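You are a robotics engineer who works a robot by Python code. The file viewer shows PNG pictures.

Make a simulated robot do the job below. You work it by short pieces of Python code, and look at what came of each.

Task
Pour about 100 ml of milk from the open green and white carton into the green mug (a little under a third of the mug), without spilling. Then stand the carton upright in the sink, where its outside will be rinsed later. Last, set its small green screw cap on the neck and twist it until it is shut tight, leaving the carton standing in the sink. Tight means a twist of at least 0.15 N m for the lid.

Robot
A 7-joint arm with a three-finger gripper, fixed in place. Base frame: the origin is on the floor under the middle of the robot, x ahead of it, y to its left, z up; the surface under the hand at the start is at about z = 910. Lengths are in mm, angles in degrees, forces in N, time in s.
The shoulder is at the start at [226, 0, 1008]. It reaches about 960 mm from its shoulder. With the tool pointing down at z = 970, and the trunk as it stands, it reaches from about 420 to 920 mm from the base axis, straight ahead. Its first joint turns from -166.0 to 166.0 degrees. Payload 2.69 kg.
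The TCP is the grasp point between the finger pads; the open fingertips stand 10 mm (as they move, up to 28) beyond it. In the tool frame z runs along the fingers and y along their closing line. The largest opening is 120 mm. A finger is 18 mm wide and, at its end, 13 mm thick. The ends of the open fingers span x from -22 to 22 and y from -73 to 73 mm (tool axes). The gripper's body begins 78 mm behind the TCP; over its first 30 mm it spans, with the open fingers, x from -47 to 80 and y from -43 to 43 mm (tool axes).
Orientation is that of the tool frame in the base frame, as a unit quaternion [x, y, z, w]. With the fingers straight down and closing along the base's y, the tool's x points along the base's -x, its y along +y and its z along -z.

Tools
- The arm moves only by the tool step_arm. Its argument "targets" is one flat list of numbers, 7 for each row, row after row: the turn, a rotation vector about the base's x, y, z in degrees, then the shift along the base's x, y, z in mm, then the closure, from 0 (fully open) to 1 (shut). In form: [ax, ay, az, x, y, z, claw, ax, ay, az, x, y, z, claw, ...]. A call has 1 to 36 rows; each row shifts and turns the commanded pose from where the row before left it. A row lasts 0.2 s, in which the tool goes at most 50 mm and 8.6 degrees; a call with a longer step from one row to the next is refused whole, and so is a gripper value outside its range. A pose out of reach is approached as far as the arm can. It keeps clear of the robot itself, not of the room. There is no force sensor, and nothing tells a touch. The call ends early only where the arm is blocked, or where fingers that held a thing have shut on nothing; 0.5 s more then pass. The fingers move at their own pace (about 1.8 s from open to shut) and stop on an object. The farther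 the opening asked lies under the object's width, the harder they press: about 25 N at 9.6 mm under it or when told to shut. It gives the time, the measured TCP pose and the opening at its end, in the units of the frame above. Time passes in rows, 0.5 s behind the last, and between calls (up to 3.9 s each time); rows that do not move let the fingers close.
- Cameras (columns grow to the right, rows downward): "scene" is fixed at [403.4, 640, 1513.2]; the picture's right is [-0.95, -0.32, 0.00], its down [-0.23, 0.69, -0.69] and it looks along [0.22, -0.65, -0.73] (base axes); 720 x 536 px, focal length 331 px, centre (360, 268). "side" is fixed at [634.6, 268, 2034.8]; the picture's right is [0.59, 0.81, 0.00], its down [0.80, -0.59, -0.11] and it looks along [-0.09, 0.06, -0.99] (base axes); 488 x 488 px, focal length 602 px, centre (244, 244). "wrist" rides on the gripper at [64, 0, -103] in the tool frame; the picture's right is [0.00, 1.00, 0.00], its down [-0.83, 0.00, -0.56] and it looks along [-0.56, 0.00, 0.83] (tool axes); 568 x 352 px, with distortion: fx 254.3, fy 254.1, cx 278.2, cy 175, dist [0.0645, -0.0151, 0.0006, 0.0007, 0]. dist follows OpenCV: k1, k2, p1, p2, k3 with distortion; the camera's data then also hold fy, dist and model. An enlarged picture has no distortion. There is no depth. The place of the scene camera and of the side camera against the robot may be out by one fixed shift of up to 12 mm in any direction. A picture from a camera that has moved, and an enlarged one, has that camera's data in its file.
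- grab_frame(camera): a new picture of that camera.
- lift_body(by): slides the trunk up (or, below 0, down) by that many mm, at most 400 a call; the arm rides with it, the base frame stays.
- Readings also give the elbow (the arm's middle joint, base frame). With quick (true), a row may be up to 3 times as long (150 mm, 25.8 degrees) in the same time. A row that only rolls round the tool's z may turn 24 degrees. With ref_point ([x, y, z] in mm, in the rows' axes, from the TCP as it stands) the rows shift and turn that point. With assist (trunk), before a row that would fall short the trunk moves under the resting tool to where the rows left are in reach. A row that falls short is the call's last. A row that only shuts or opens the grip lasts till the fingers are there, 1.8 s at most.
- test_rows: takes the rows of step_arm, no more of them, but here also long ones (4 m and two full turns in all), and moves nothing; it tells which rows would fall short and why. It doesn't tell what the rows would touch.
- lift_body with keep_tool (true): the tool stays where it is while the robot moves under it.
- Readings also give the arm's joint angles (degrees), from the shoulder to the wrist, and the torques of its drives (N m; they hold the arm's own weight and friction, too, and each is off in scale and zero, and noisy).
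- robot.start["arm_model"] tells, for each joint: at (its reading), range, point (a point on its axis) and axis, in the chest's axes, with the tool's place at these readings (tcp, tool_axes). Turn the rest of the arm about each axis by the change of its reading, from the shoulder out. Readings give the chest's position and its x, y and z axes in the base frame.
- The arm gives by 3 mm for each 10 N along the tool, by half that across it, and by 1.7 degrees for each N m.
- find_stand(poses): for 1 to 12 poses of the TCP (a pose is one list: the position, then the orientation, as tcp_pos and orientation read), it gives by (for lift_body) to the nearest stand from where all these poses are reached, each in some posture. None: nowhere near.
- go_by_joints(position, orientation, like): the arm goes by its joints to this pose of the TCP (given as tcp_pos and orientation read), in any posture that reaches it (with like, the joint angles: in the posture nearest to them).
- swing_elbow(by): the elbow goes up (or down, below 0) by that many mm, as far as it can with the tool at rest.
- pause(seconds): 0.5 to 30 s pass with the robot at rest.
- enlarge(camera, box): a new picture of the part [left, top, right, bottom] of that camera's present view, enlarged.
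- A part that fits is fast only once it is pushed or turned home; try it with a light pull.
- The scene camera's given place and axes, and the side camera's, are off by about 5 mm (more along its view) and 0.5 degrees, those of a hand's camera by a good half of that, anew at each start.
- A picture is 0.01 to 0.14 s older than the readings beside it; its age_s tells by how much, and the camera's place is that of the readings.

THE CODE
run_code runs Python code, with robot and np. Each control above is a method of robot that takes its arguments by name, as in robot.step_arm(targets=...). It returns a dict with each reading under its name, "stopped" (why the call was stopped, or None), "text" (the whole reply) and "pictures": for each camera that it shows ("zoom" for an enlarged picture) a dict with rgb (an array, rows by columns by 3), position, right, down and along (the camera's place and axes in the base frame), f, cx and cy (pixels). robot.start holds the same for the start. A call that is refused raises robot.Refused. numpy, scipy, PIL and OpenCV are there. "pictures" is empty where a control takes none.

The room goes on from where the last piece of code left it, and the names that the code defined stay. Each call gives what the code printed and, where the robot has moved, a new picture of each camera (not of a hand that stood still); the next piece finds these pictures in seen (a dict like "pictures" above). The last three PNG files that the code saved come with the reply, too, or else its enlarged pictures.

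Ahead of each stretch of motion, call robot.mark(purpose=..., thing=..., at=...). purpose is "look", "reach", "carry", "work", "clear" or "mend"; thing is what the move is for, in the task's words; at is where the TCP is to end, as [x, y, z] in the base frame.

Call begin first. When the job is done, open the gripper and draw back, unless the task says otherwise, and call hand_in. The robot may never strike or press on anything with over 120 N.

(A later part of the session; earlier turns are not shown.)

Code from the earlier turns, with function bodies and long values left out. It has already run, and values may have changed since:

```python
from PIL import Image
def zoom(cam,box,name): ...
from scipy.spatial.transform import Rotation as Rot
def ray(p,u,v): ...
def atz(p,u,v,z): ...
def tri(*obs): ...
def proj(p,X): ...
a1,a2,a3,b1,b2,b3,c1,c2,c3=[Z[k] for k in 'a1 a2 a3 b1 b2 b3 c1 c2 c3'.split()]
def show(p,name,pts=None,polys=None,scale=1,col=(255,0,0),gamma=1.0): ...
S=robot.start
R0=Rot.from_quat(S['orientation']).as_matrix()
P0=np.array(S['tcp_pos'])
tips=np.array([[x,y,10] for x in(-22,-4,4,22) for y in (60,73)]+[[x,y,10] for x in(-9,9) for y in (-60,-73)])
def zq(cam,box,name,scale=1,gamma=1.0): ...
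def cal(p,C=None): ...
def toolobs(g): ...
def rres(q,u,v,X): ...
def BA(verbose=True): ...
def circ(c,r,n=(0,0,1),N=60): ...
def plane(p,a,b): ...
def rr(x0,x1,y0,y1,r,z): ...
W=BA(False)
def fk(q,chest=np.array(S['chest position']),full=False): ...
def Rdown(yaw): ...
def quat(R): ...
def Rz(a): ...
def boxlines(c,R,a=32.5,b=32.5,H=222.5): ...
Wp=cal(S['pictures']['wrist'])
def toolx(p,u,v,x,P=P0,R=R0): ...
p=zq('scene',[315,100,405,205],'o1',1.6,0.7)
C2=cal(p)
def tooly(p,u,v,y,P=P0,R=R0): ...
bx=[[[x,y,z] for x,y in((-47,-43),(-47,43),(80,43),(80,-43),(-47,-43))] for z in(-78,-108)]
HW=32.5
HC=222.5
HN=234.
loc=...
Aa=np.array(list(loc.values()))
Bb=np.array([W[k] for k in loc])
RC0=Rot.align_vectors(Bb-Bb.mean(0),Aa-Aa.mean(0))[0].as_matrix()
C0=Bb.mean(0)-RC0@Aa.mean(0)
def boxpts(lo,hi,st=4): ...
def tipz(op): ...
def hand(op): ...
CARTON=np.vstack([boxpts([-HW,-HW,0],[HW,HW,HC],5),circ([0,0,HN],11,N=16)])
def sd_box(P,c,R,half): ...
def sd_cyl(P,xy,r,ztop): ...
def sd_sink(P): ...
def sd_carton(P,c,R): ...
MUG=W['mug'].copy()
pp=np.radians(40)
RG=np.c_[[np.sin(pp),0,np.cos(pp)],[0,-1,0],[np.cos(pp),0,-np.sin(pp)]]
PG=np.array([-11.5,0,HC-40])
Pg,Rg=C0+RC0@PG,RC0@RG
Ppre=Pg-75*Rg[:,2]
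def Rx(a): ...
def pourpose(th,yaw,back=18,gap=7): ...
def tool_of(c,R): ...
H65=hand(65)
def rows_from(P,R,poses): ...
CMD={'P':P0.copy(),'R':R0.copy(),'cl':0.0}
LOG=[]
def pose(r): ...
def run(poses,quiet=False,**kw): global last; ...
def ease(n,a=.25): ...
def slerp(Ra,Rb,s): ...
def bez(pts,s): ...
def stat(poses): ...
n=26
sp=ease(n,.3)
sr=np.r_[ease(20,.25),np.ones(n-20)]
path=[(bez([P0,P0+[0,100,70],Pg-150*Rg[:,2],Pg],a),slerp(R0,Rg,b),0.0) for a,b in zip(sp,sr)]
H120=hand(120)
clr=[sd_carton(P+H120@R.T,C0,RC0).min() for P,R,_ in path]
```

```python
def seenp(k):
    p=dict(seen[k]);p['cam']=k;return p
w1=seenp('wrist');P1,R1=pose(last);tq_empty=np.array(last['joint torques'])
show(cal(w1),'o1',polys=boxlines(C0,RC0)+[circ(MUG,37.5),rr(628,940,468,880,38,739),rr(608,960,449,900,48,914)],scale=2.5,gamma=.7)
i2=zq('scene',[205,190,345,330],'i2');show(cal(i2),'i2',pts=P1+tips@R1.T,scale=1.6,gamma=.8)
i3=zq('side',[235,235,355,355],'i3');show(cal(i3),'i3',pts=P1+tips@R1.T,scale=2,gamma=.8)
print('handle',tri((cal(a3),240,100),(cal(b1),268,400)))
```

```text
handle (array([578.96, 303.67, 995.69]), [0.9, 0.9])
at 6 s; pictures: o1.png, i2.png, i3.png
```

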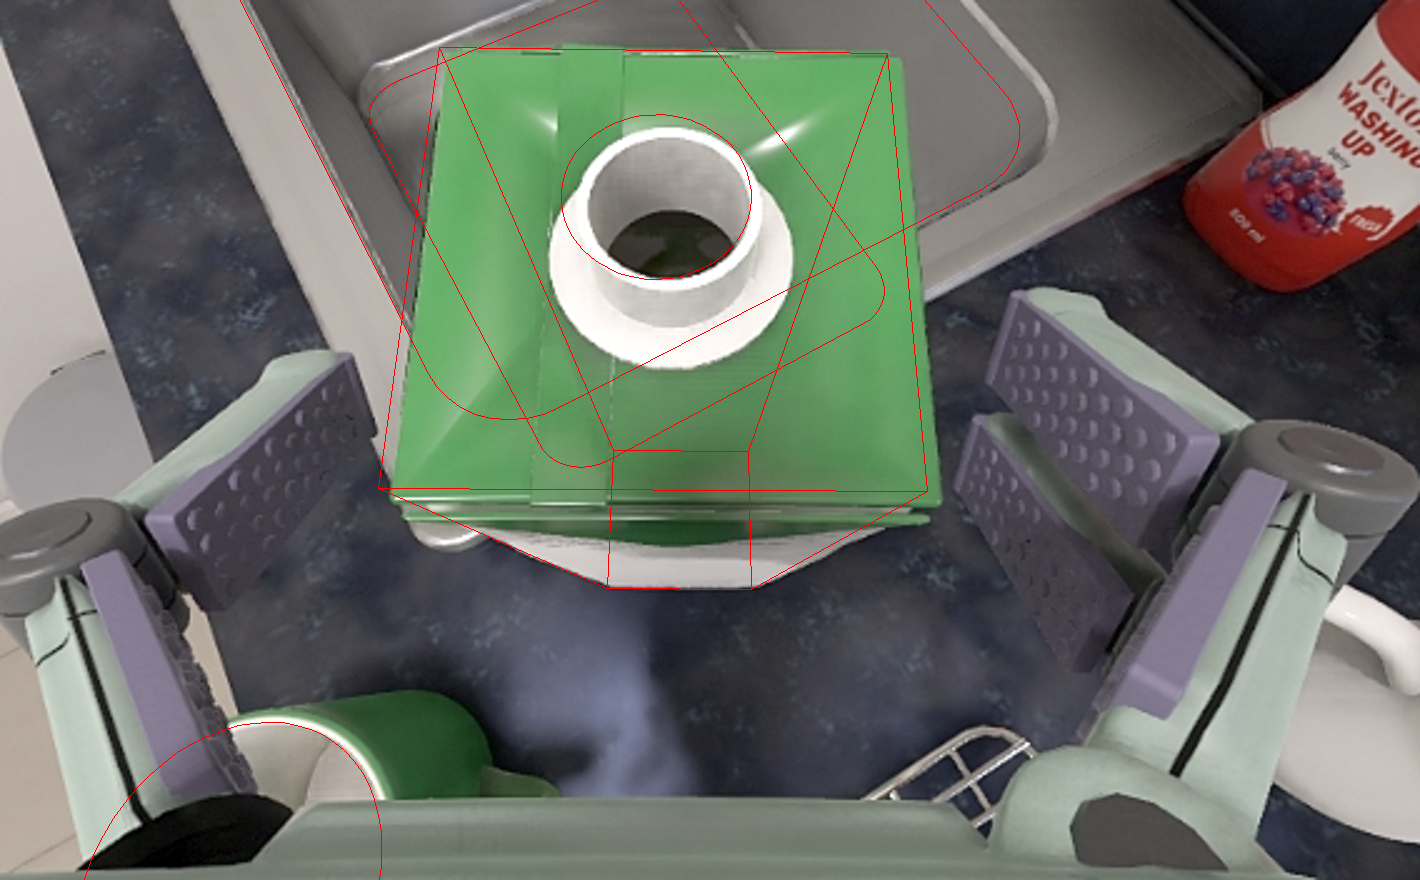

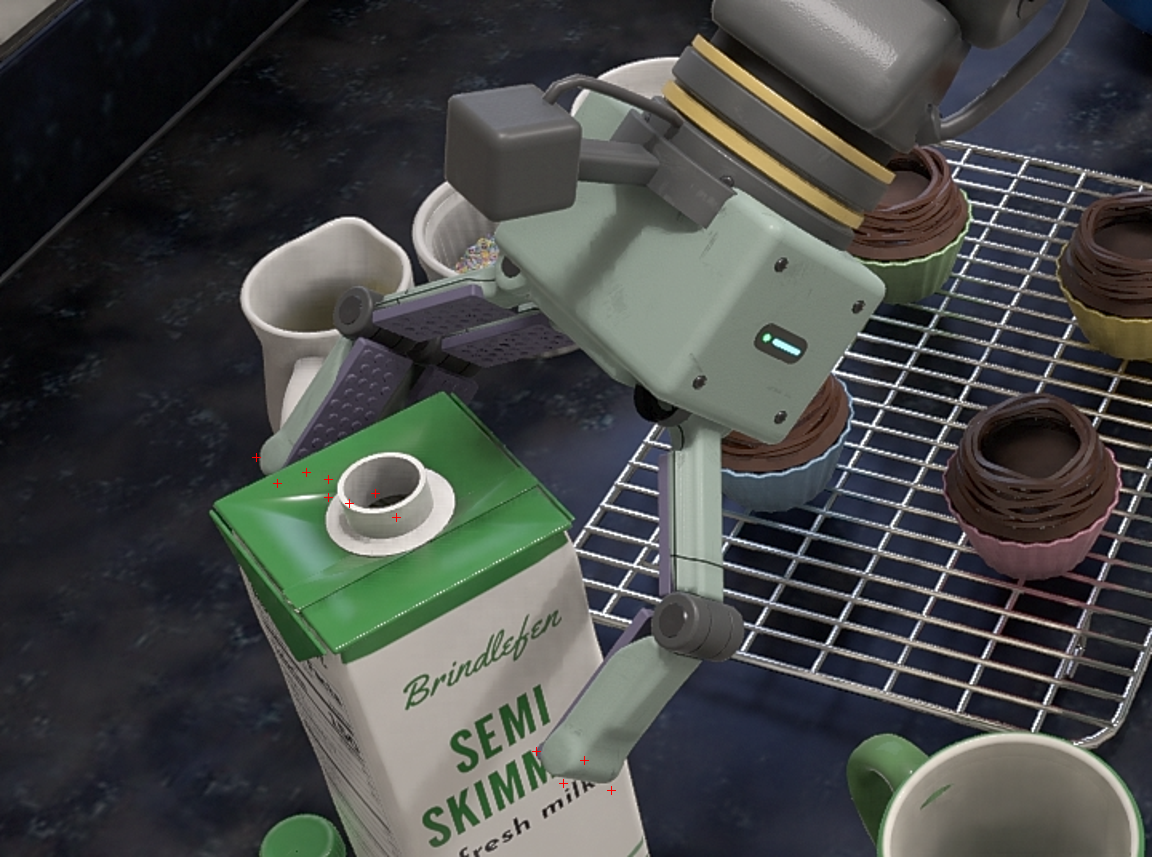

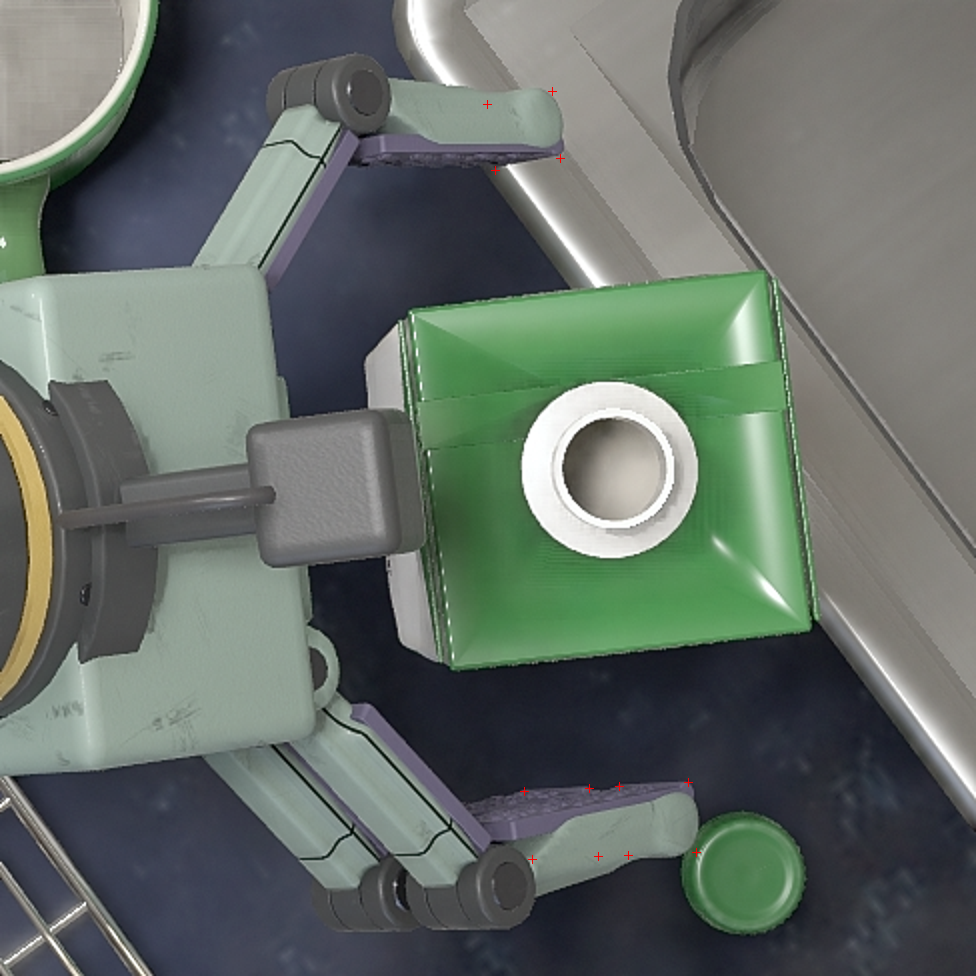

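```python
w1z=zq('wrist',[130,0,410,245],'w1z',2,.8)
CLC=1-54/120
r=run([(Pg,Rg,CLC)])
robot.mark(purpose='carry',thing='green and white milk carton',at=[float(x) for x in Pg+[0,0,30]])
r=run([(Pg+np.array([0,0,30])*s,Rg,CLC) for s in ease(5,.5)])
w2z=zq('wrist',[130,0,410,245],'w2z',2,.8)
p=zq('scene',[195,190,345,380],'o1',1.5,.8)
```

```text
t: 6.7
tcp_pos: [673.9, 358.4, 1094.1]
orientation: [0.78, 0.451, 0.374, -0.218]
opening: 66.7
joint angles: [31.1, 110.0, -67.0, 110.0, -86.5, 57.3, 30.6]
joint torques: [-0.33, 13.56, 9.67, -3.89, -0.49, -0.88, 0.02]
elbow: [529.0, -146.5, 1145.7]
joints allow a turn about the tool's z of: [140.0, -200.0]
trunk travel left (down, up): [-585.0, 29.0]
chest position: [125.2, 0.5, 1007.2]
chest axes: [[1.0, 0.0, 0.0], [0.0, 1.0, 0.0], [0.0, 0.0, 1.0]]
err [-0.24 -0.44  1.22] [-0.09 -0.2   0.08]
t: 8.7
tcp_pos: [673.2, 359.6, 1122.5]
orientation: [0.781, 0.451, 0.372, -0.218]
opening: 66.7
joint angles: [28.6, 108.7, -62.6, 106.6, -86.0, 63.2, 28.9]
joint torques: [0.49, 15.94, 14.49, -6.13, -1.24, -2.35, 0.02]
elbow: [537.3, -131.5, 1140.8]
joints allow a turn about the tool's z of: [140.0, -200.0]
trunk travel left (down, up): [-585.0, 29.0]
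chest position: [125.6, 0.7, 1007.6]
chest axes: [[1.0, 0.0, -0.0006], [0.0, 1.0, -0.0003], [0.0006, 0.0003, 1.0]]
err [-0.94  0.76 -0.38] [-0.22  0.02  0.08]
at 9 s; pictures: scene, wrist, side, w1z.png, w2z.png, o1.png
```

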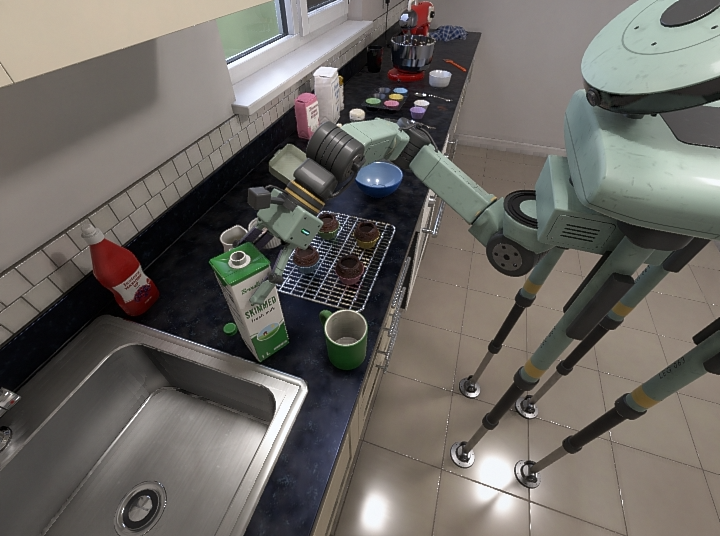

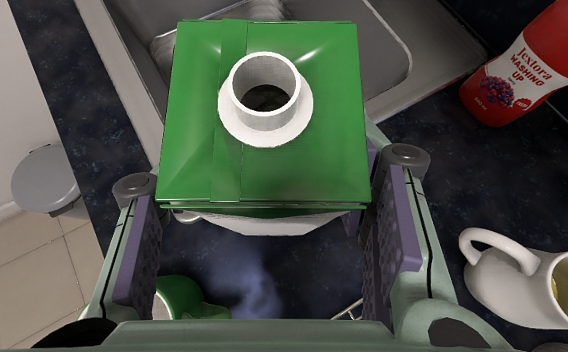

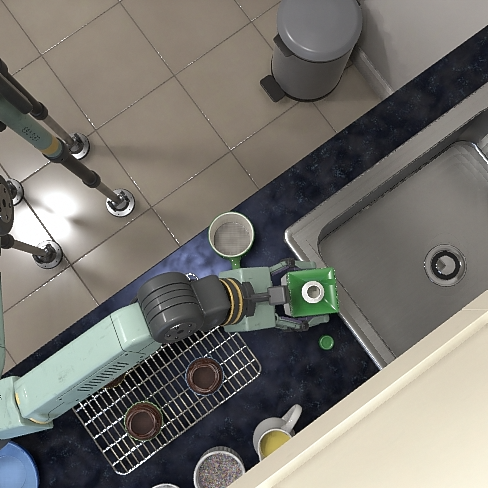

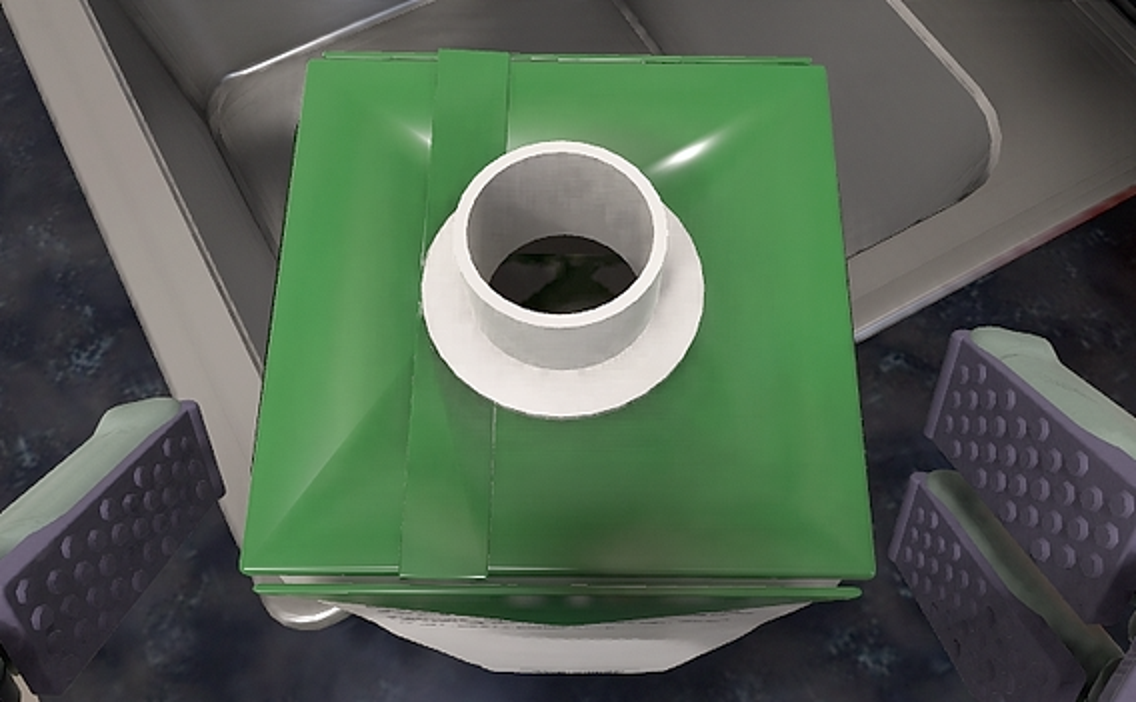

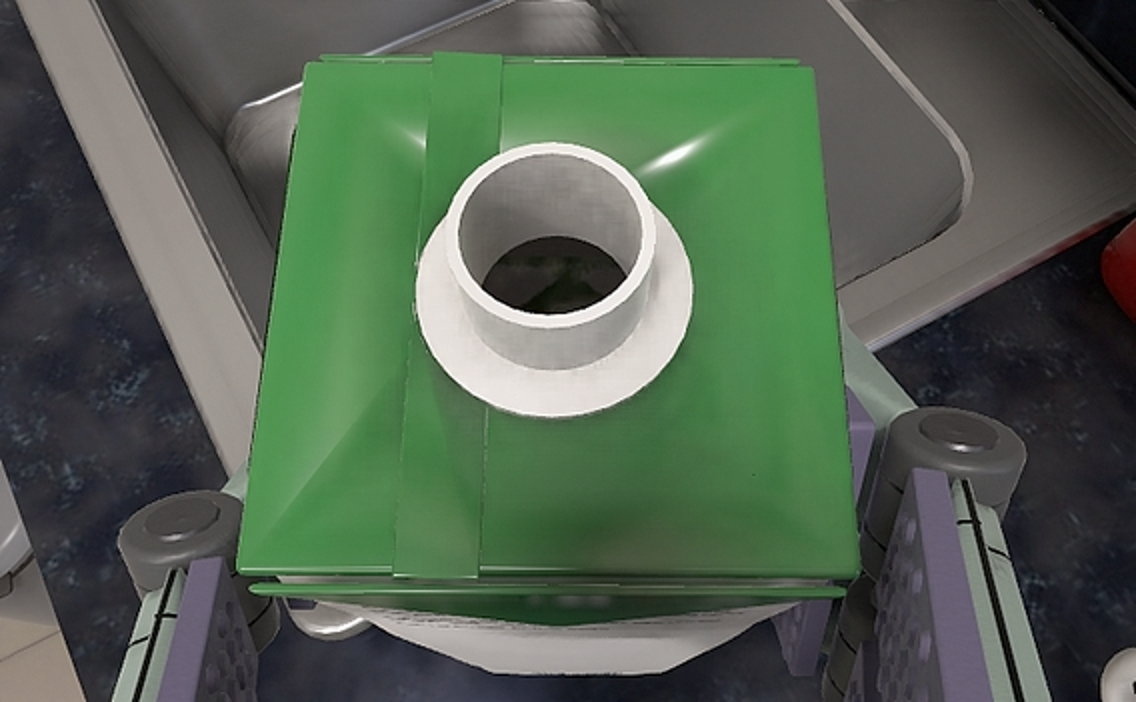

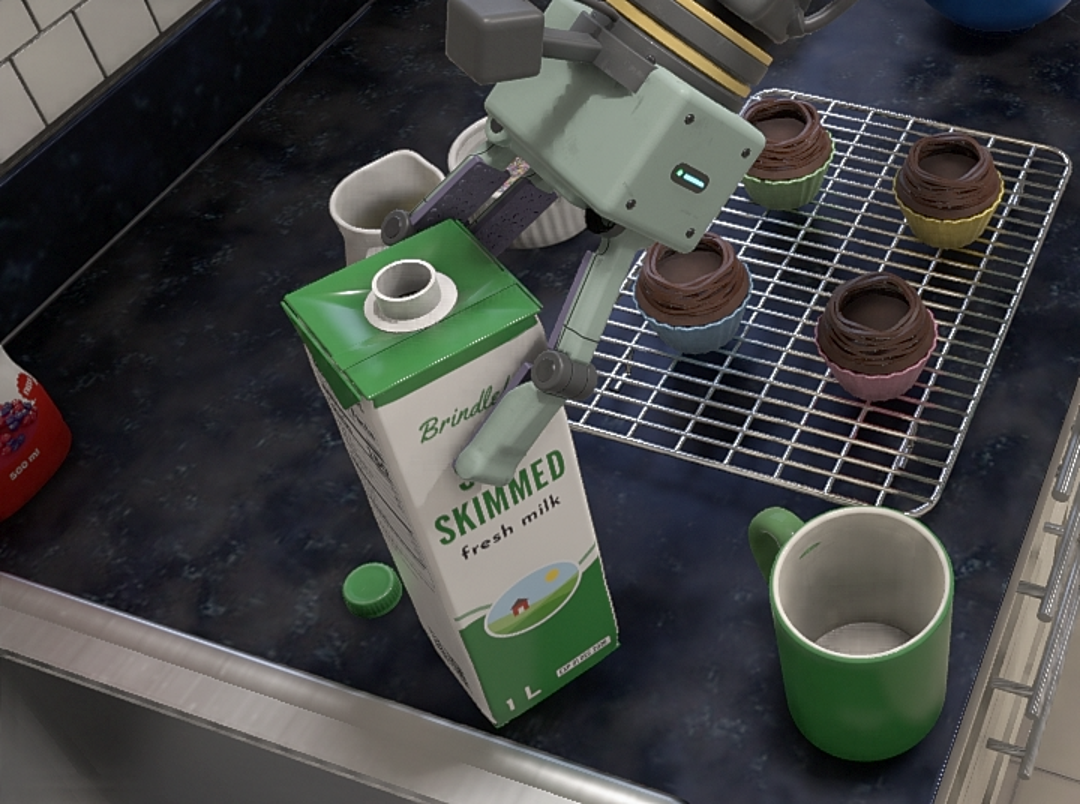

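```python
def lever(r,X):
    P,R,pt,ax=fk(np.array(r['joint angles']),np.array(r['chest position']),True)
    return np.array([np.cross(X-pt[i],[0,0,1])@ax[i] for i in range(7)])/1000
def carton_of(P,R):
    Rc=R@RG.T;return P-Rc@PG,Rc
for r in [S]+LOG:
    P,R=pose(r);c,Rc=carton_of(P,R)
    print('tq',np.array(r['joint torques']),'lever carton',lever(r,c+Rc@[0,0,90]).round(3),'hand',lever(r,P-130*R[:,2]))
gu,gz=np.meshgrid(np.linspace(-32,32,257),np.linspace(0.5,HC-.5,445))
def vol_at(th,head=0):
    t=np.radians(th);lv=HN*np.cos(t)-9.5*np.sin(t)+head
    return ((gz*np.cos(t)-gu*np.sin(t))<lv).mean()*64*64*221.5/1000
print([(t,round(vol_at(t))) for t in(50,55,60,65,68,70,72,74,76,78,80,82,84,86,88,90)])
```

```text
tq [ 0.19 12.63  7.55 -4.63 -0.01  0.19  0.03] lever carton [ 0.    0.25  0.35 -0.17 -0.05 -0.04 -0.  ] hand [ 0.    0.22  0.31 -0.17 -0.   -0.   -0.  ]
tq [ 0.36 12.89  9.82 -4.41 -0.65 -1.03  0.03] lever carton [ 0.    0.2   0.52 -0.22 -0.09 -0.17 -0.  ] hand [ 0.    0.2   0.41 -0.18 -0.04 -0.07 -0.  ]
tq [-0.33 13.56  9.67 -3.89 -0.49 -0.88  0.02] lever carton [ 0.    0.2   0.52 -0.22 -0.09 -0.17 -0.  ] hand [ 0.    0.2   0.41 -0.18 -0.04 -0.07 -0.  ]
tq [ 0.49 15.94 14.49 -6.13 -1.24 -2.35  0.02] lever carton [ 0.    0.22  0.51 -0.2  -0.08 -0.17  0.  ] hand [ 0.    0.22  0.41 -0.17 -0.03 -0.07  0.  ]
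[(50, 869), (55, 857), (60, 840), (65, 818), (68, 800), (70, 785), (72, 767), (74, 745), (76, 716), (78, 678), (80, 625), (82, 563), (84, 502), (86, 441), (88, 380), (90, 321)]
at 9 s; pictures: none, as the robot has not moved
```

```python
H67=hand(67);YAWP=116.;BACK=20.
hd=np.array([np.cos(np.radians(-28)),np.sin(np.radians(-28)),0])
def sd_mug(P): return np.minimum(sd_cyl(P,MUG[:2],40,MUG[2]),sd_box(P,np.r_[MUG[:2],955]+57*hd,Rz(-28),np.array([20,9,43])))
def pp_(th,gap=7):
    R=Rz(YAWP)@Rx(-th);v=Rz(YAWP)[:,1]
    c=np.r_[MUG[:2],MUG[2]+25]-BACK*v-R@[0,9.5,HN]
    for _ in range(60):
        P,Rt=tool_of(c,R);m=min(sd_mug(P+H67@Rt.T).min(),sd_mug(c+CARTON@R.T).min())
        if m>gap-.05: break
        c=c+[0,0,gap-m]
    return c,R
TH=np.arange(40,96,5.);LZ=[(lambda c,R:(c+R@[0,9.5,HN])[2])(*pp_(t)) for t in TH];print(np.array(LZ))
cf=np.polyfit(TH,LZ,3)
def pour(th):
    R=Rz(YAWP)@Rx(-th);v=Rz(YAWP)[:,1]
    c=np.r_[MUG[:2],np.polyval(cf,th)]-BACK*v-R@[0,9.5,HN]
    return tool_of(c,R)
def clear(poses,op=H67):
    o=[]
    for P,R,_ in poses:
        c,Rc=carton_of(P,R);K=c+CARTON@Rc.T;Hh=P+op@R.T
        o.append([np.degrees(np.arccos(Rc[2,2])),sd_mug(Hh).min(),sd_mug(K).min(),sd_sink(K).min(),K[:,2].min(),Hh[:,2].min(),np.linalg.norm((c+Rc@[0,9.5,HN]-MUG)[:2])])
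    return np.array(o)
Pa,Ra=CMD['P'].copy(),CMD['R'].copy()
n=30
vel=np.interp(np.arange(n),[0,4,11,18,29],[.8,4,4,2,.4]);ths=66*np.cumsum(vel)/vel.sum()
path=[]
P50,_=pour(50)
for th in ths:
    if th>=50: path.append((*pour(th),CLC));continue
    s=th/50;s2=np.sin(s*np.pi/2)
    Rc=slerp(RC0,Rz(YAWP),s2)@Rx(-th)
    P=Pa+(P50-Pa)*np.array([s2,s2,s*s*(3-2*s)])
    path.append((P,Rc@RG,CLC))
cl=clear(path);print(cl.round(0));stat(path)
MB=[310,297,380,350]
m0=zq('scene',MB,'')
```

```text
[1095.3  1089.53 1081.35 1074.68 1071.31 1068.18 1065.43 1062.1  1056.59 1048.12 1044.06 1041.37]
[[   1.  128.   66.   21.  940. 1089.  148.]
 [   2.  123.   62.   20.  939. 1090.  143.]
 [   4.  116.   58.   18.  937. 1090.  135.]
 [   7.  106.   53.   15.  934. 1089.  124.]
 [  11.   94.   48.   10.  929. 1082.  110.]
 [  15.   81.   45.    5.  924. 1074.   97.]
 [  18.   69.   42.   -0.  919. 1065.   84.]
 [  22.   57.   40.   -5.  914. 1056.   72.]
 [  26.   45.   38.   -9.  910. 1046.   61.]
 [  29.   35.   36.  -13.  906. 1037.   51.]
 [  33.   26.   34.  -16.  903. 1028.   43.]
 [  36.   18.   31.  -17.  902. 1021.   36.]
 [  40.   13.   27.  -17.  902. 1014.   30.]
 [  43.    9.   24.  -15.  904. 1010.   26.]
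 [  46.    8.   23.  -12.  907. 1006.   23.]
 [  48.    7.   22.   -8.  911. 1005.   21.]
 [  51.    8.   23.   -4.  915. 1004.   20.]
 [  53.    8.   23.    0.  919. 1003.   20.]
 [  55.    8.   23.    4.  923. 1002.   20.]
 [  56.    9.   24.    8.  927. 1002.   20.]
 [  58.    8.   24.   11.  930. 1001.   20.]
 [  59.    8.   24.   15.  934. 1001.   20.]
 [  61.    8.   24.   18.  937. 1001.   20.]
 [  62.    7.   24.   21.  940. 1001.   20.]
 [  63.    7.   25.   23.  942. 1001.   20.]
 [  64.    7.   25.   26.  945. 1001.   20.]
 [  65.    7.   25.   28.  947. 1001.   20.]
 [  65.    7.   25.   29.  948. 1001.   20.]
 [  66.    7.   25.   31.  950. 1002.   20.]
 [  66.    6.   25.   32.  951. 1002.   20.]]
rows 30 max turn 7.1 max shift 10.6
every row is in reach
at 9 s; pictures: scene, wrist, side, 060_zoom.png
```

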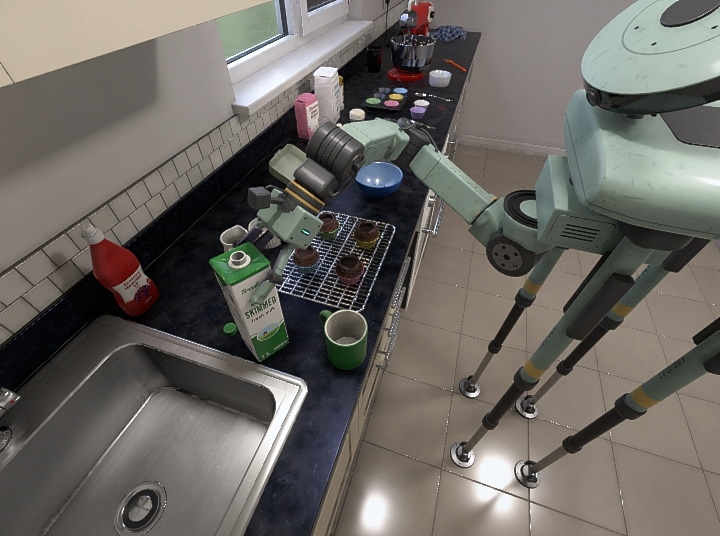

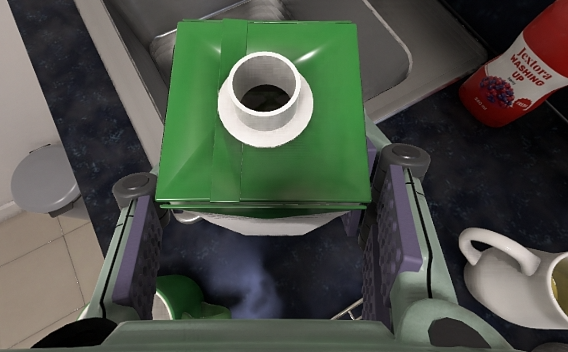

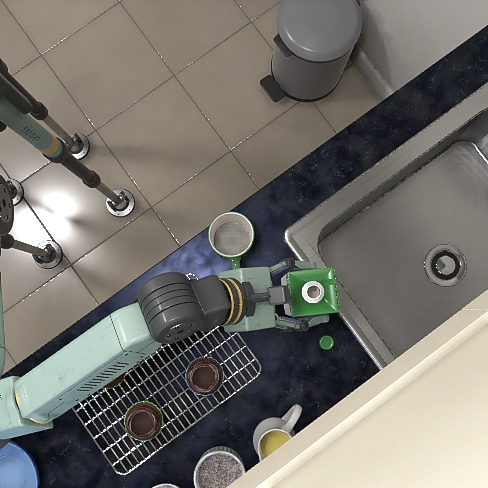

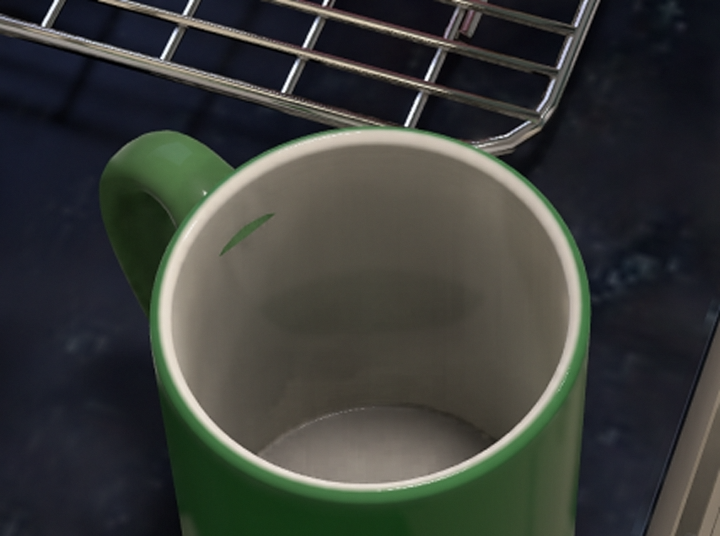

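```python
hp=atz(cal(b1),272,455,985)-MUG;print('handle end',hp,np.linalg.norm(hp[:2]),np.degrees(np.arctan2(hp[1],hp[0])))
for YAWP in(110,120,125,130,135,140,150,160):
    print(YAWP,np.array([(lambda c,R:(c+R@[0,9.5,HN])[2])(*pp_(t,6)) for t in(60,70,75,80,85)]).round(0))
```

```text
handle end [ 67.21 -36.25 -20.95] 76.36132054026804 -28.340452530847294
110 [1070. 1064. 1061. 1054. 1050.]
120 [1070. 1064. 1061. 1048. 1044.]
125 [1070. 1064. 1061. 1045. 1043.]
130 [1070. 1064. 1061. 1043. 1040.]
135 [1070. 1064. 1061. 1041. 1039.]
140 [1070. 1064. 1061. 1039. 1038.]
150 [1070. 1064. 1061. 1039. 1037.]
160 [1070. 1064. 1061. 1039. 1037.]
at 9 s; pictures: none, as the robot has not moved
```

```python
def lipxy(): return MUG[:2]-(BACK*Rz(YAWP)[:,1]+SIDE*Rz(YAWP)[:,0])[:2]
def pp_(th,gap=6):
    R=Rz(YAWP)@Rx(-th)
    c=np.r_[lipxy(),MUG[2]+110]-R@[0,9.5,HN]
    for _ in range(200):
        P,Rt=tool_of(c,R);m=min(sd_mug(P+H67@Rt.T).min(),sd_mug(c+CARTON@R.T).min())
        if m<gap+.05: break
        c=c-[0,0,max(m-gap,.3)]
    return (c+R@[0,9.5,HN])[2]
for YAWP in(120,135):
  for BACK,SIDE in((20,0),(20,5),(20,9),(22,6)):
    print(YAWP,BACK,SIDE,np.array([pp_(t) for t in(50,60,65,70,75,80,85)]).round(0))
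```

```text
120 20 0 [1080. 1070. 1067. 1064. 1061. 1048. 1044.]
120 20 5 [1080. 1069. 1066. 1064. 1056. 1050. 1045.]
120 20 9 [1080. 1068. 1065. 1061. 1055. 1051. 1048.]
120 22 6 [1078. 1068. 1066. 1062. 1053. 1050. 1045.]
135 20 0 [1080. 1070. 1067. 1064. 1061. 1041. 1039.]
135 20 5 [1080. 1069. 1066. 1064. 1056. 1041. 1039.]
135 20 9 [1080. 1068. 1065. 1061. 1045. 1042. 1040.]
135 22 6 [1078. 1068. 1066. 1062. 1043. 1040. 1039.]
at 9 s; pictures: none, as the robot has not moved
```

```python
YAWP,BACK,SIDE=122.,21.,4.
TH=np.arange(50,96,5.);LZ=np.array([pp_(t,7) for t in TH]);cf=np.polyfit(TH,LZ,2);print(LZ,np.polyval(cf,TH))
def smax(a,b,k=3.): return k*np.logaddexp(a/k,b/k)
def pour(th):
    R=Rz(YAWP)@Rx(-th)
    c=np.r_[lipxy(),np.polyval(cf,th)]-R@[0,9.5,HN]
    low=(c+CARTON@R.T)[:,2].min();c[2]+=smax(low,936)-low
    return tool_of(c,R)
P50,R50=pour(50);path=[]
for th in ths:
    if th>=50: path.append((*pour(th),CLC));continue
    s=th/50;s2=np.sin(s*np.pi/2)
    Rc=slerp(RC0,Rz(YAWP),s2)@Rx(-th)
    P=Pa+(P50-Pa)*s2
    low=(P+(CARTON-PG)@Rc.T)[:,2].min();P[2]+=940-4*s-low
    path.append((P,Rc@RG,CLC))
cl=clear(path);print(cl.min(0).round(0),[round(p[0][2]) for p in path]);stat(path)
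assert cl[:,1:4].min()>4.5
robot.mark(purpose='work',thing='pour milk from the carton into the green mug',at=[float(x) for x in path[-1][0]])
r=run(path);THC=66.
PB=[285,265,395,375]
p=zq('scene',PB,'o1',1.5,.8);p=zq('wrist',[0,0,410,255],'o2',2,.8)
```

```text
[1080.38 1073.93 1069.96 1067.2  1064.55 1058.73 1049.26 1044.97 1042.47 1040.3 ] [1080.03 1075.41 1070.78 1066.15 1061.51 1056.87 1052.23 1047.58 1042.93 1038.27]
[   1.    6.   23.   17.  936. 1000.   21.] [1123, 1124, 1124, 1125, 1125, 1124, 1122, 1120, 1117, 1113, 1108, 1103, 1098, 1092, 1087, 1082, 1077, 1072, 1068, 1064, 1061, 1058, 1056, 1054, 1054, 1053, 1053, 1053, 1053, 1053]
rows 30 max turn 7.7 max shift 9.2
every row is in reach
t: 13.8
tcp_pos: [588.6, 354.5, 1077.1]
orientation: [0.239, 0.81, 0.515, -0.146]
opening: 66.7
joint angles: [30.3, 81.7, -56.3, 119.8, -80.5, 58.5, -57.1]
joint torques: [0.18, 15.07, 13.85, -1.76, -0.52, -3.63, -0.4]
elbow: [552.6, -155.9, 972.9]
joints allow a turn about the tool's z of: [270.0, -110.0]
trunk travel left (down, up): [-585.0, 29.0]
chest position: [126.2, -0.0, 1008.2]
chest axes: [[1.0, 0.0, -0.0005], [0.0, 1.0, -0.0004], [0.0005, 0.0004, 1.0]]
stopped in row 19: the arm was blocked; the commanded pose is now the measured one
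err [-6.65 -2.3  24.11] [-9.37 13.14  0.18]
STOPPED stopped in row 19: the arm was blocked; the commanded pose is now the measured one
at 14 s; pictures: scene, wrist, side, o1.png, o2.png
```

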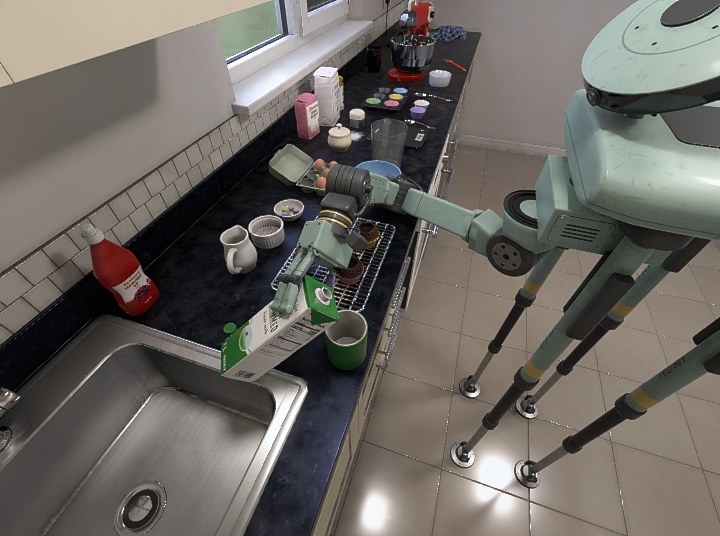

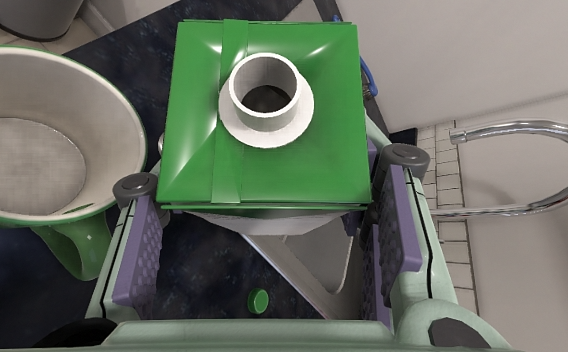

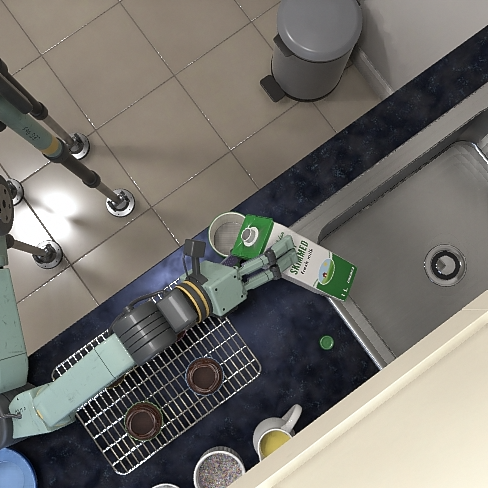

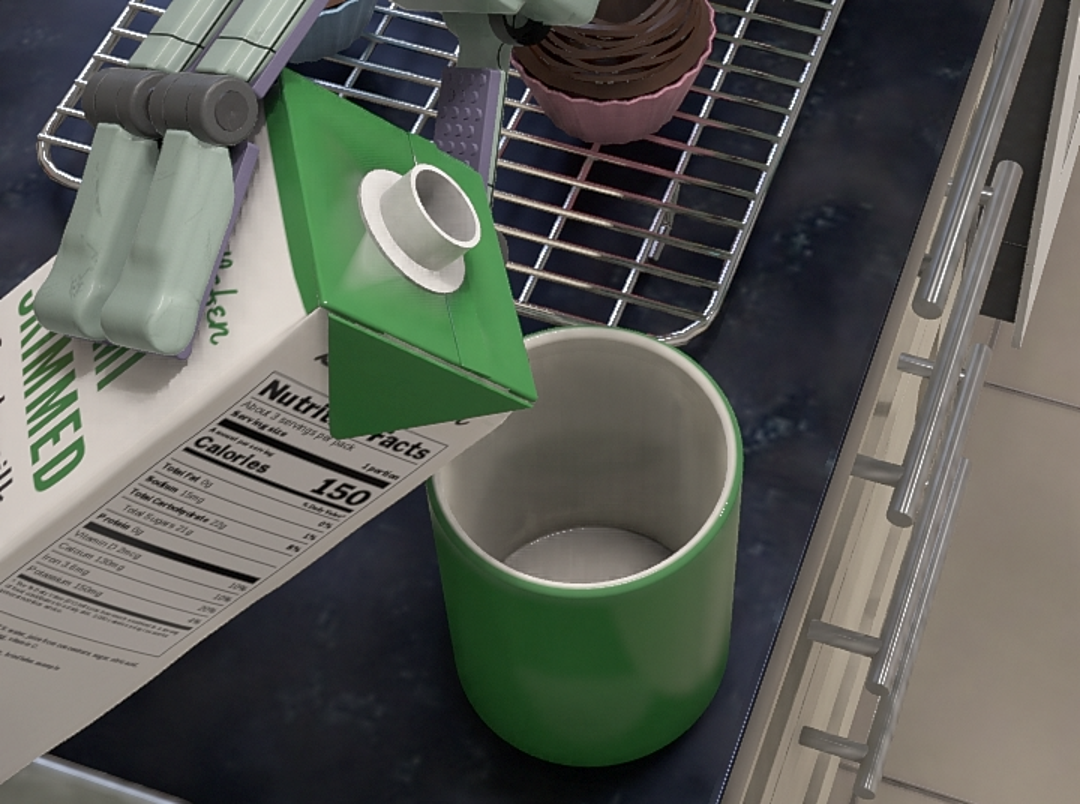

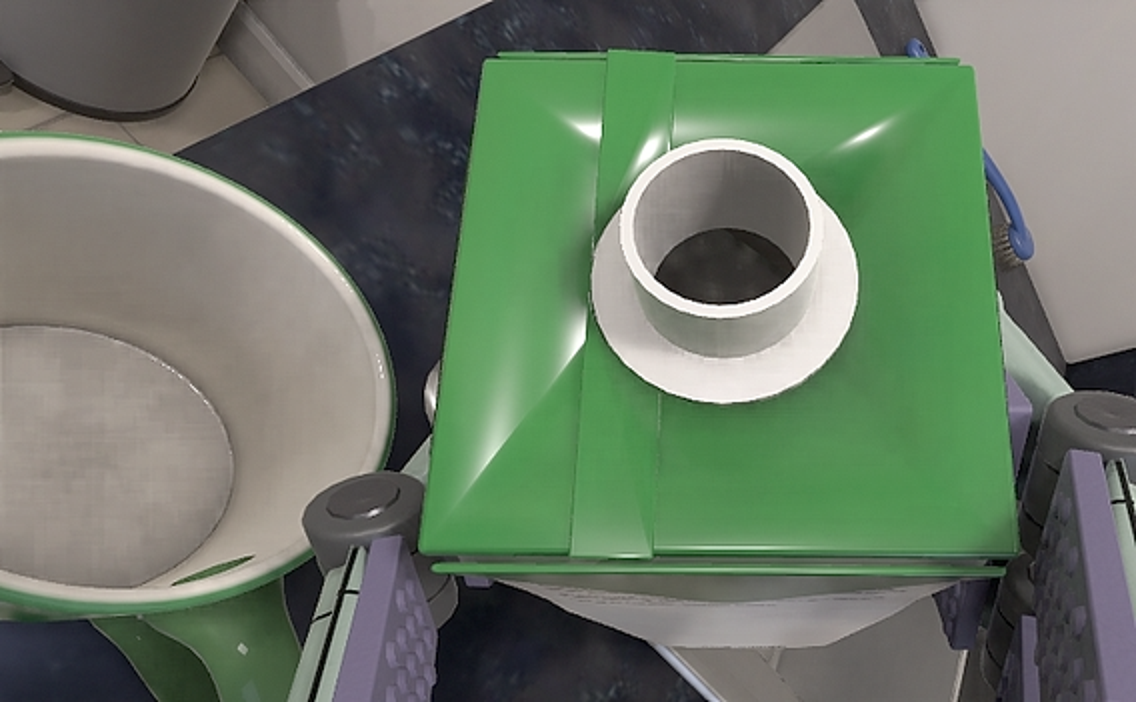

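```python
P,R=pose(last);CMD.update(P=P,R=R)
c,Rc=carton_of(P,R);print('tilt',np.degrees(np.arccos(Rc[2,2])))
p=zq('scene',[290,110,470,245],'o1',1.6,.8);p=zq('side',[0,340,148,488],'o2',2,.8)
a=np.hstack([S['pictures']['side']['rgb'][340:488,0:148],seen['side']['rgb'][340:488,0:148]])
b=np.hstack([S['pictures']['scene']['rgb'][100:248,290:438],seen['scene']['rgb'][100:248,290:438]])
Image.fromarray(np.vstack([a,b])).resize((1184,1184),Image.BICUBIC).save('o3.png')
```

```text
tilt 49.895783169935314
at 14 s; pictures: o1.png, o2.png, o3.png
```

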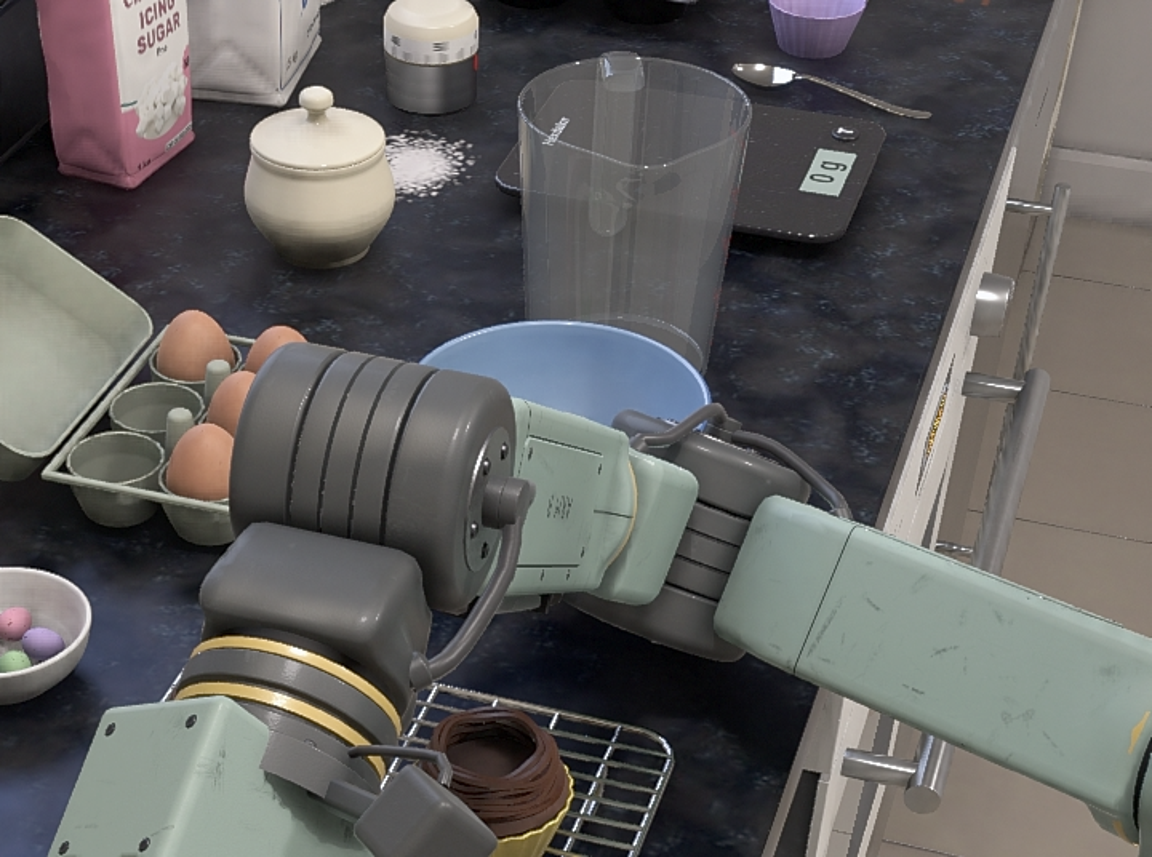

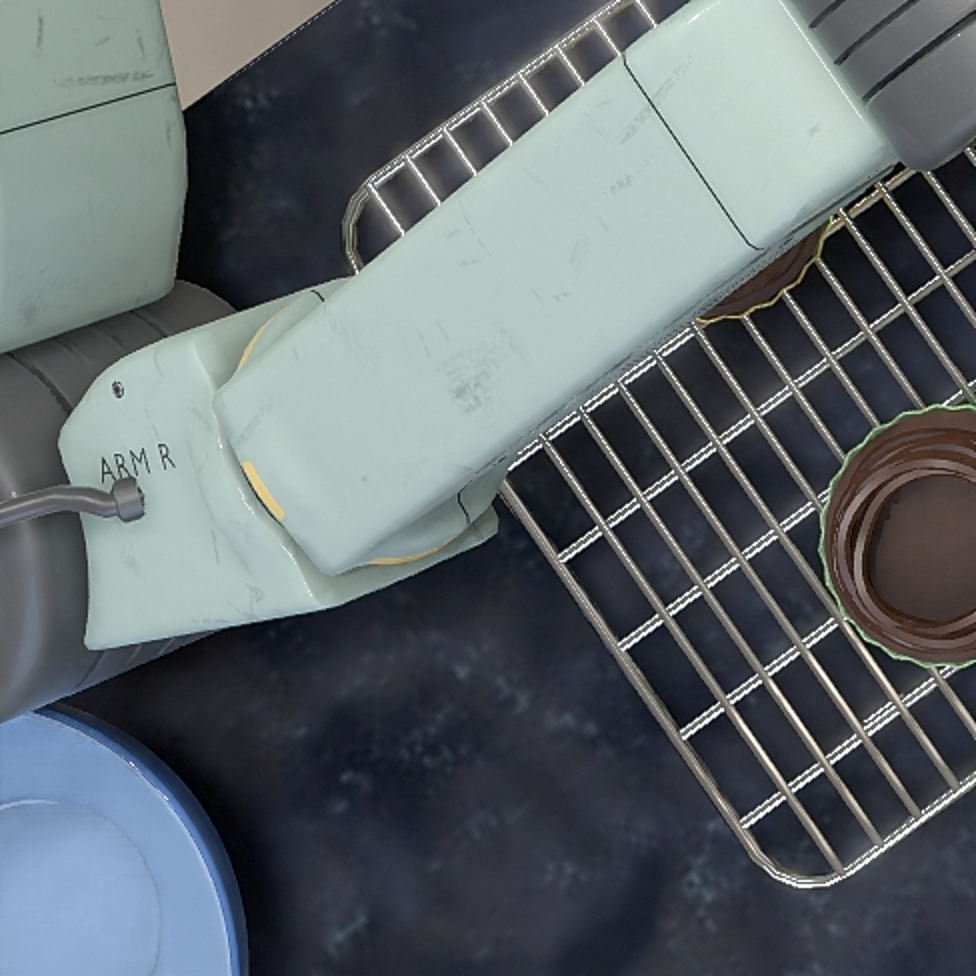

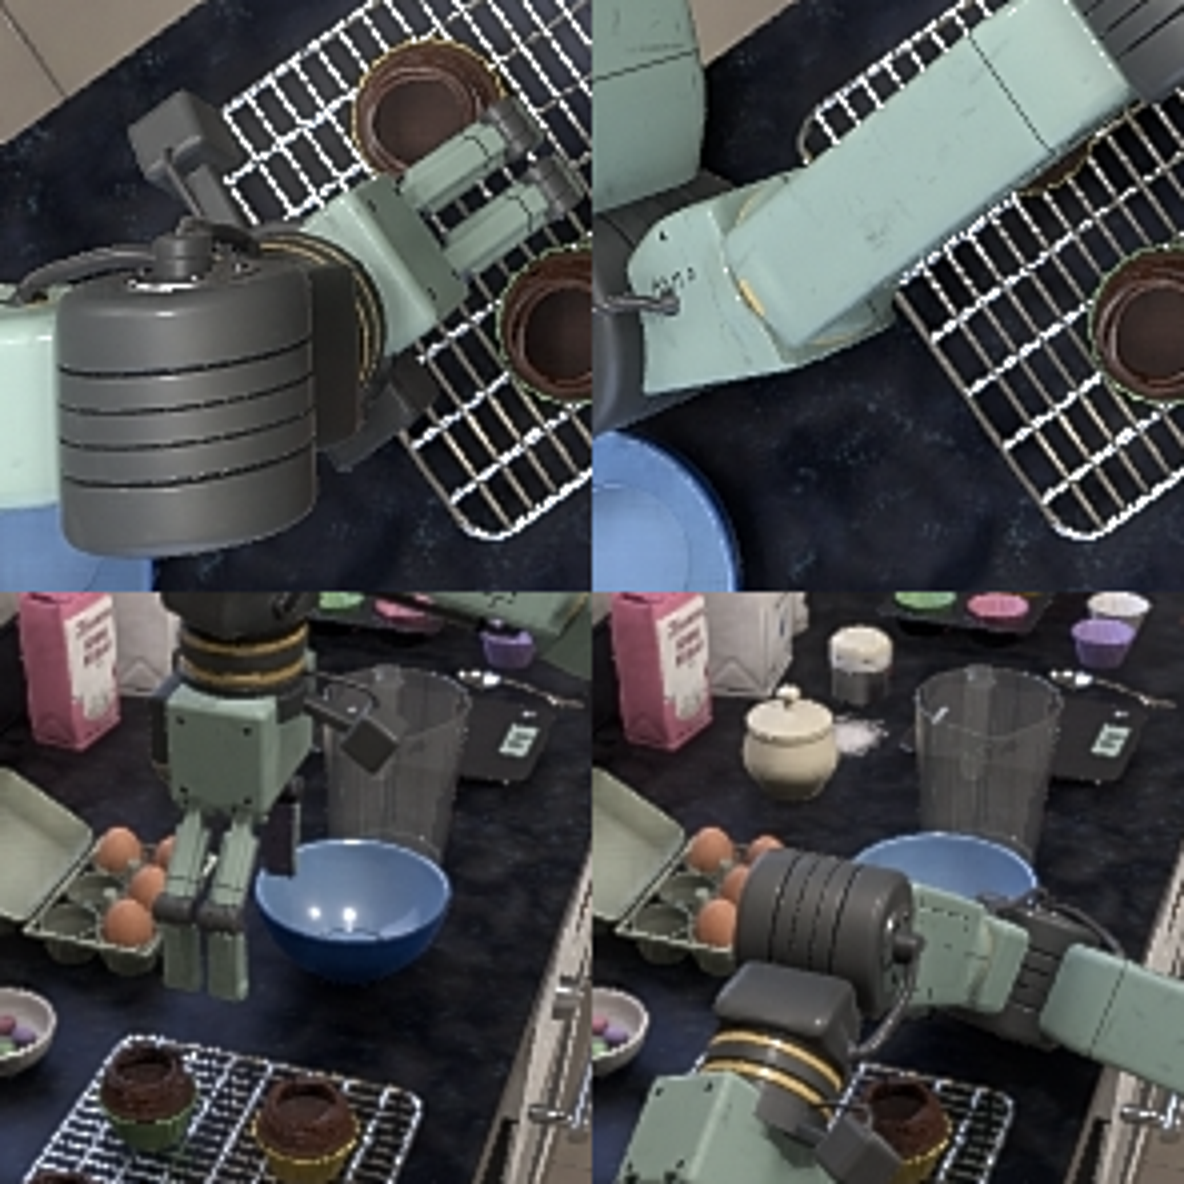

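```python
def jac(q,chest):
    P,R,pt,ax=fk(q,chest,True)
    return P,R,pt,np.vstack([np.cross(ax,(P-pt)/1000).T,ax.T])
def simik(q,poses,chest=None,w=np.ones(7),sub=2):
    chest=np.array(last['chest position']) if chest is None else chest
    q=np.array(q,float);out=[];Pp,Rp=fk(q,chest)
    for Pn,Rn,_ in poses:
        for s in np.arange(1,sub+1)/sub:
            Pt=Pp+(Pn-Pp)*s;Rt=slerp(Rot.from_matrix(Rp).as_matrix(),Rn,s)
            for it in range(3):
                P,R,pt,J=jac(q,chest)
                e=np.r_[(Pt-P)/1000,Rot.from_matrix(Rt@R.T).as_rotvec()]
                Wm=np.diag(1/w);q=q+np.degrees(Wm@J.T@np.linalg.solve(J@Wm@J.T+1e-5*np.eye(6),e))
        Pp,Rp=Pn,Rn;out.append(np.r_[q,fk(q,chest,True)[2][3]])
    return np.array(out)
path1=[(bez([P0,P0+[0,100,70],Pg-150*Rg[:,2],Pg],a),slerp(R0,Rg,b),0.0) for a,b in zip(sp,sr)]
print(simik(S['joint angles'],path1)[-1],LOG[0]['joint angles'],LOG[0]['elbow'])
o=simik(LOG[2]['joint angles'],path);print(o[[14,16,18,29]],LOG[3]['joint angles'],LOG[3]['elbow'])
q=np.array(last['joint angles']);ch=np.array(last['chest position'])
for k in range(161):
    P_,R_,pt,J=jac(q,ch);nv=np.linalg.svd(J)[2][-1]
    if fk(q+nv*.1,ch,True)[2][3][2]<pt[3][2]: nv=-nv
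    if k%12==0: print(q.round(0),pt[3].round(0))
    q=q+nv*.75
```

```text
[  41.33  148.78  -89.52  110.14  -31.69   21.82   -0.88  389.44  -96.53 1316.2 ] [31.0, 110.1, -67.0, 109.9, -86.4, 57.5, 30.5] [528.6, -143.0, 1140.2]
[[  28.92   82.66  -54.69  117.32  -78.41   61.21  -54.37  554.93 -148.68  982.49]
 [  30.13   79.82  -55.88  120.18  -82.     58.47  -57.37  550.33 -154.34  964.06]
 [  31.07   77.54  -57.14  122.21  -85.3    56.12  -59.53  546.12 -158.13  949.25]
 [  33.34   71.44  -60.41  126.69  -93.88   49.78  -66.41  532.82 -164.94  910.15]] [30.3, 81.7, -56.3, 119.8, -80.5, 58.5, -57.1] [552.6, -155.9, 972.9]
[ 30.  82. -56. 120. -80.  58. -57.] [ 551. -156.  976.]
[ 33.  86. -60. 120. -77.  53. -58.] [ 545. -171. 1002.]
[ 36.  91. -63. 120. -73.  48. -60.] [ 537. -184. 1029.]
[ 38.  95. -66. 120. -68.  44. -62.] [ 528. -194. 1055.]
[ 40. 100. -68. 120. -63.  39. -65.] [ 519. -200. 1081.]
[ 41. 104. -70. 120. -58.  35. -69.] [ 509. -204. 1105.]
[ 43. 107. -72. 120. -52.  32. -73.] [ 499. -206. 1127.]
[ 44. 111. -74. 120. -46.  29. -78.] [ 490. -206. 1146.]
[ 45. 114. -76. 120. -40.  27. -82.] [ 481. -204. 1163.]
[ 45. 117. -77. 120. -34.  25. -88.] [ 473. -202. 1178.]
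[ 46. 119. -78. 120. -27.  24. -93.] [ 466. -199. 1191.]
[ 47. 122. -79. 120. -21.  23. -99.] [ 459. -196. 1204.]
[  47.  124.  -80.  120.  -14.   22. -104.] [ 452. -193. 1215.]
[  48.  126.  -81.  120.   -8.   22. -110.] [ 446. -189. 1225.]
at 14 s; pictures: none, as the robot has not moved
```

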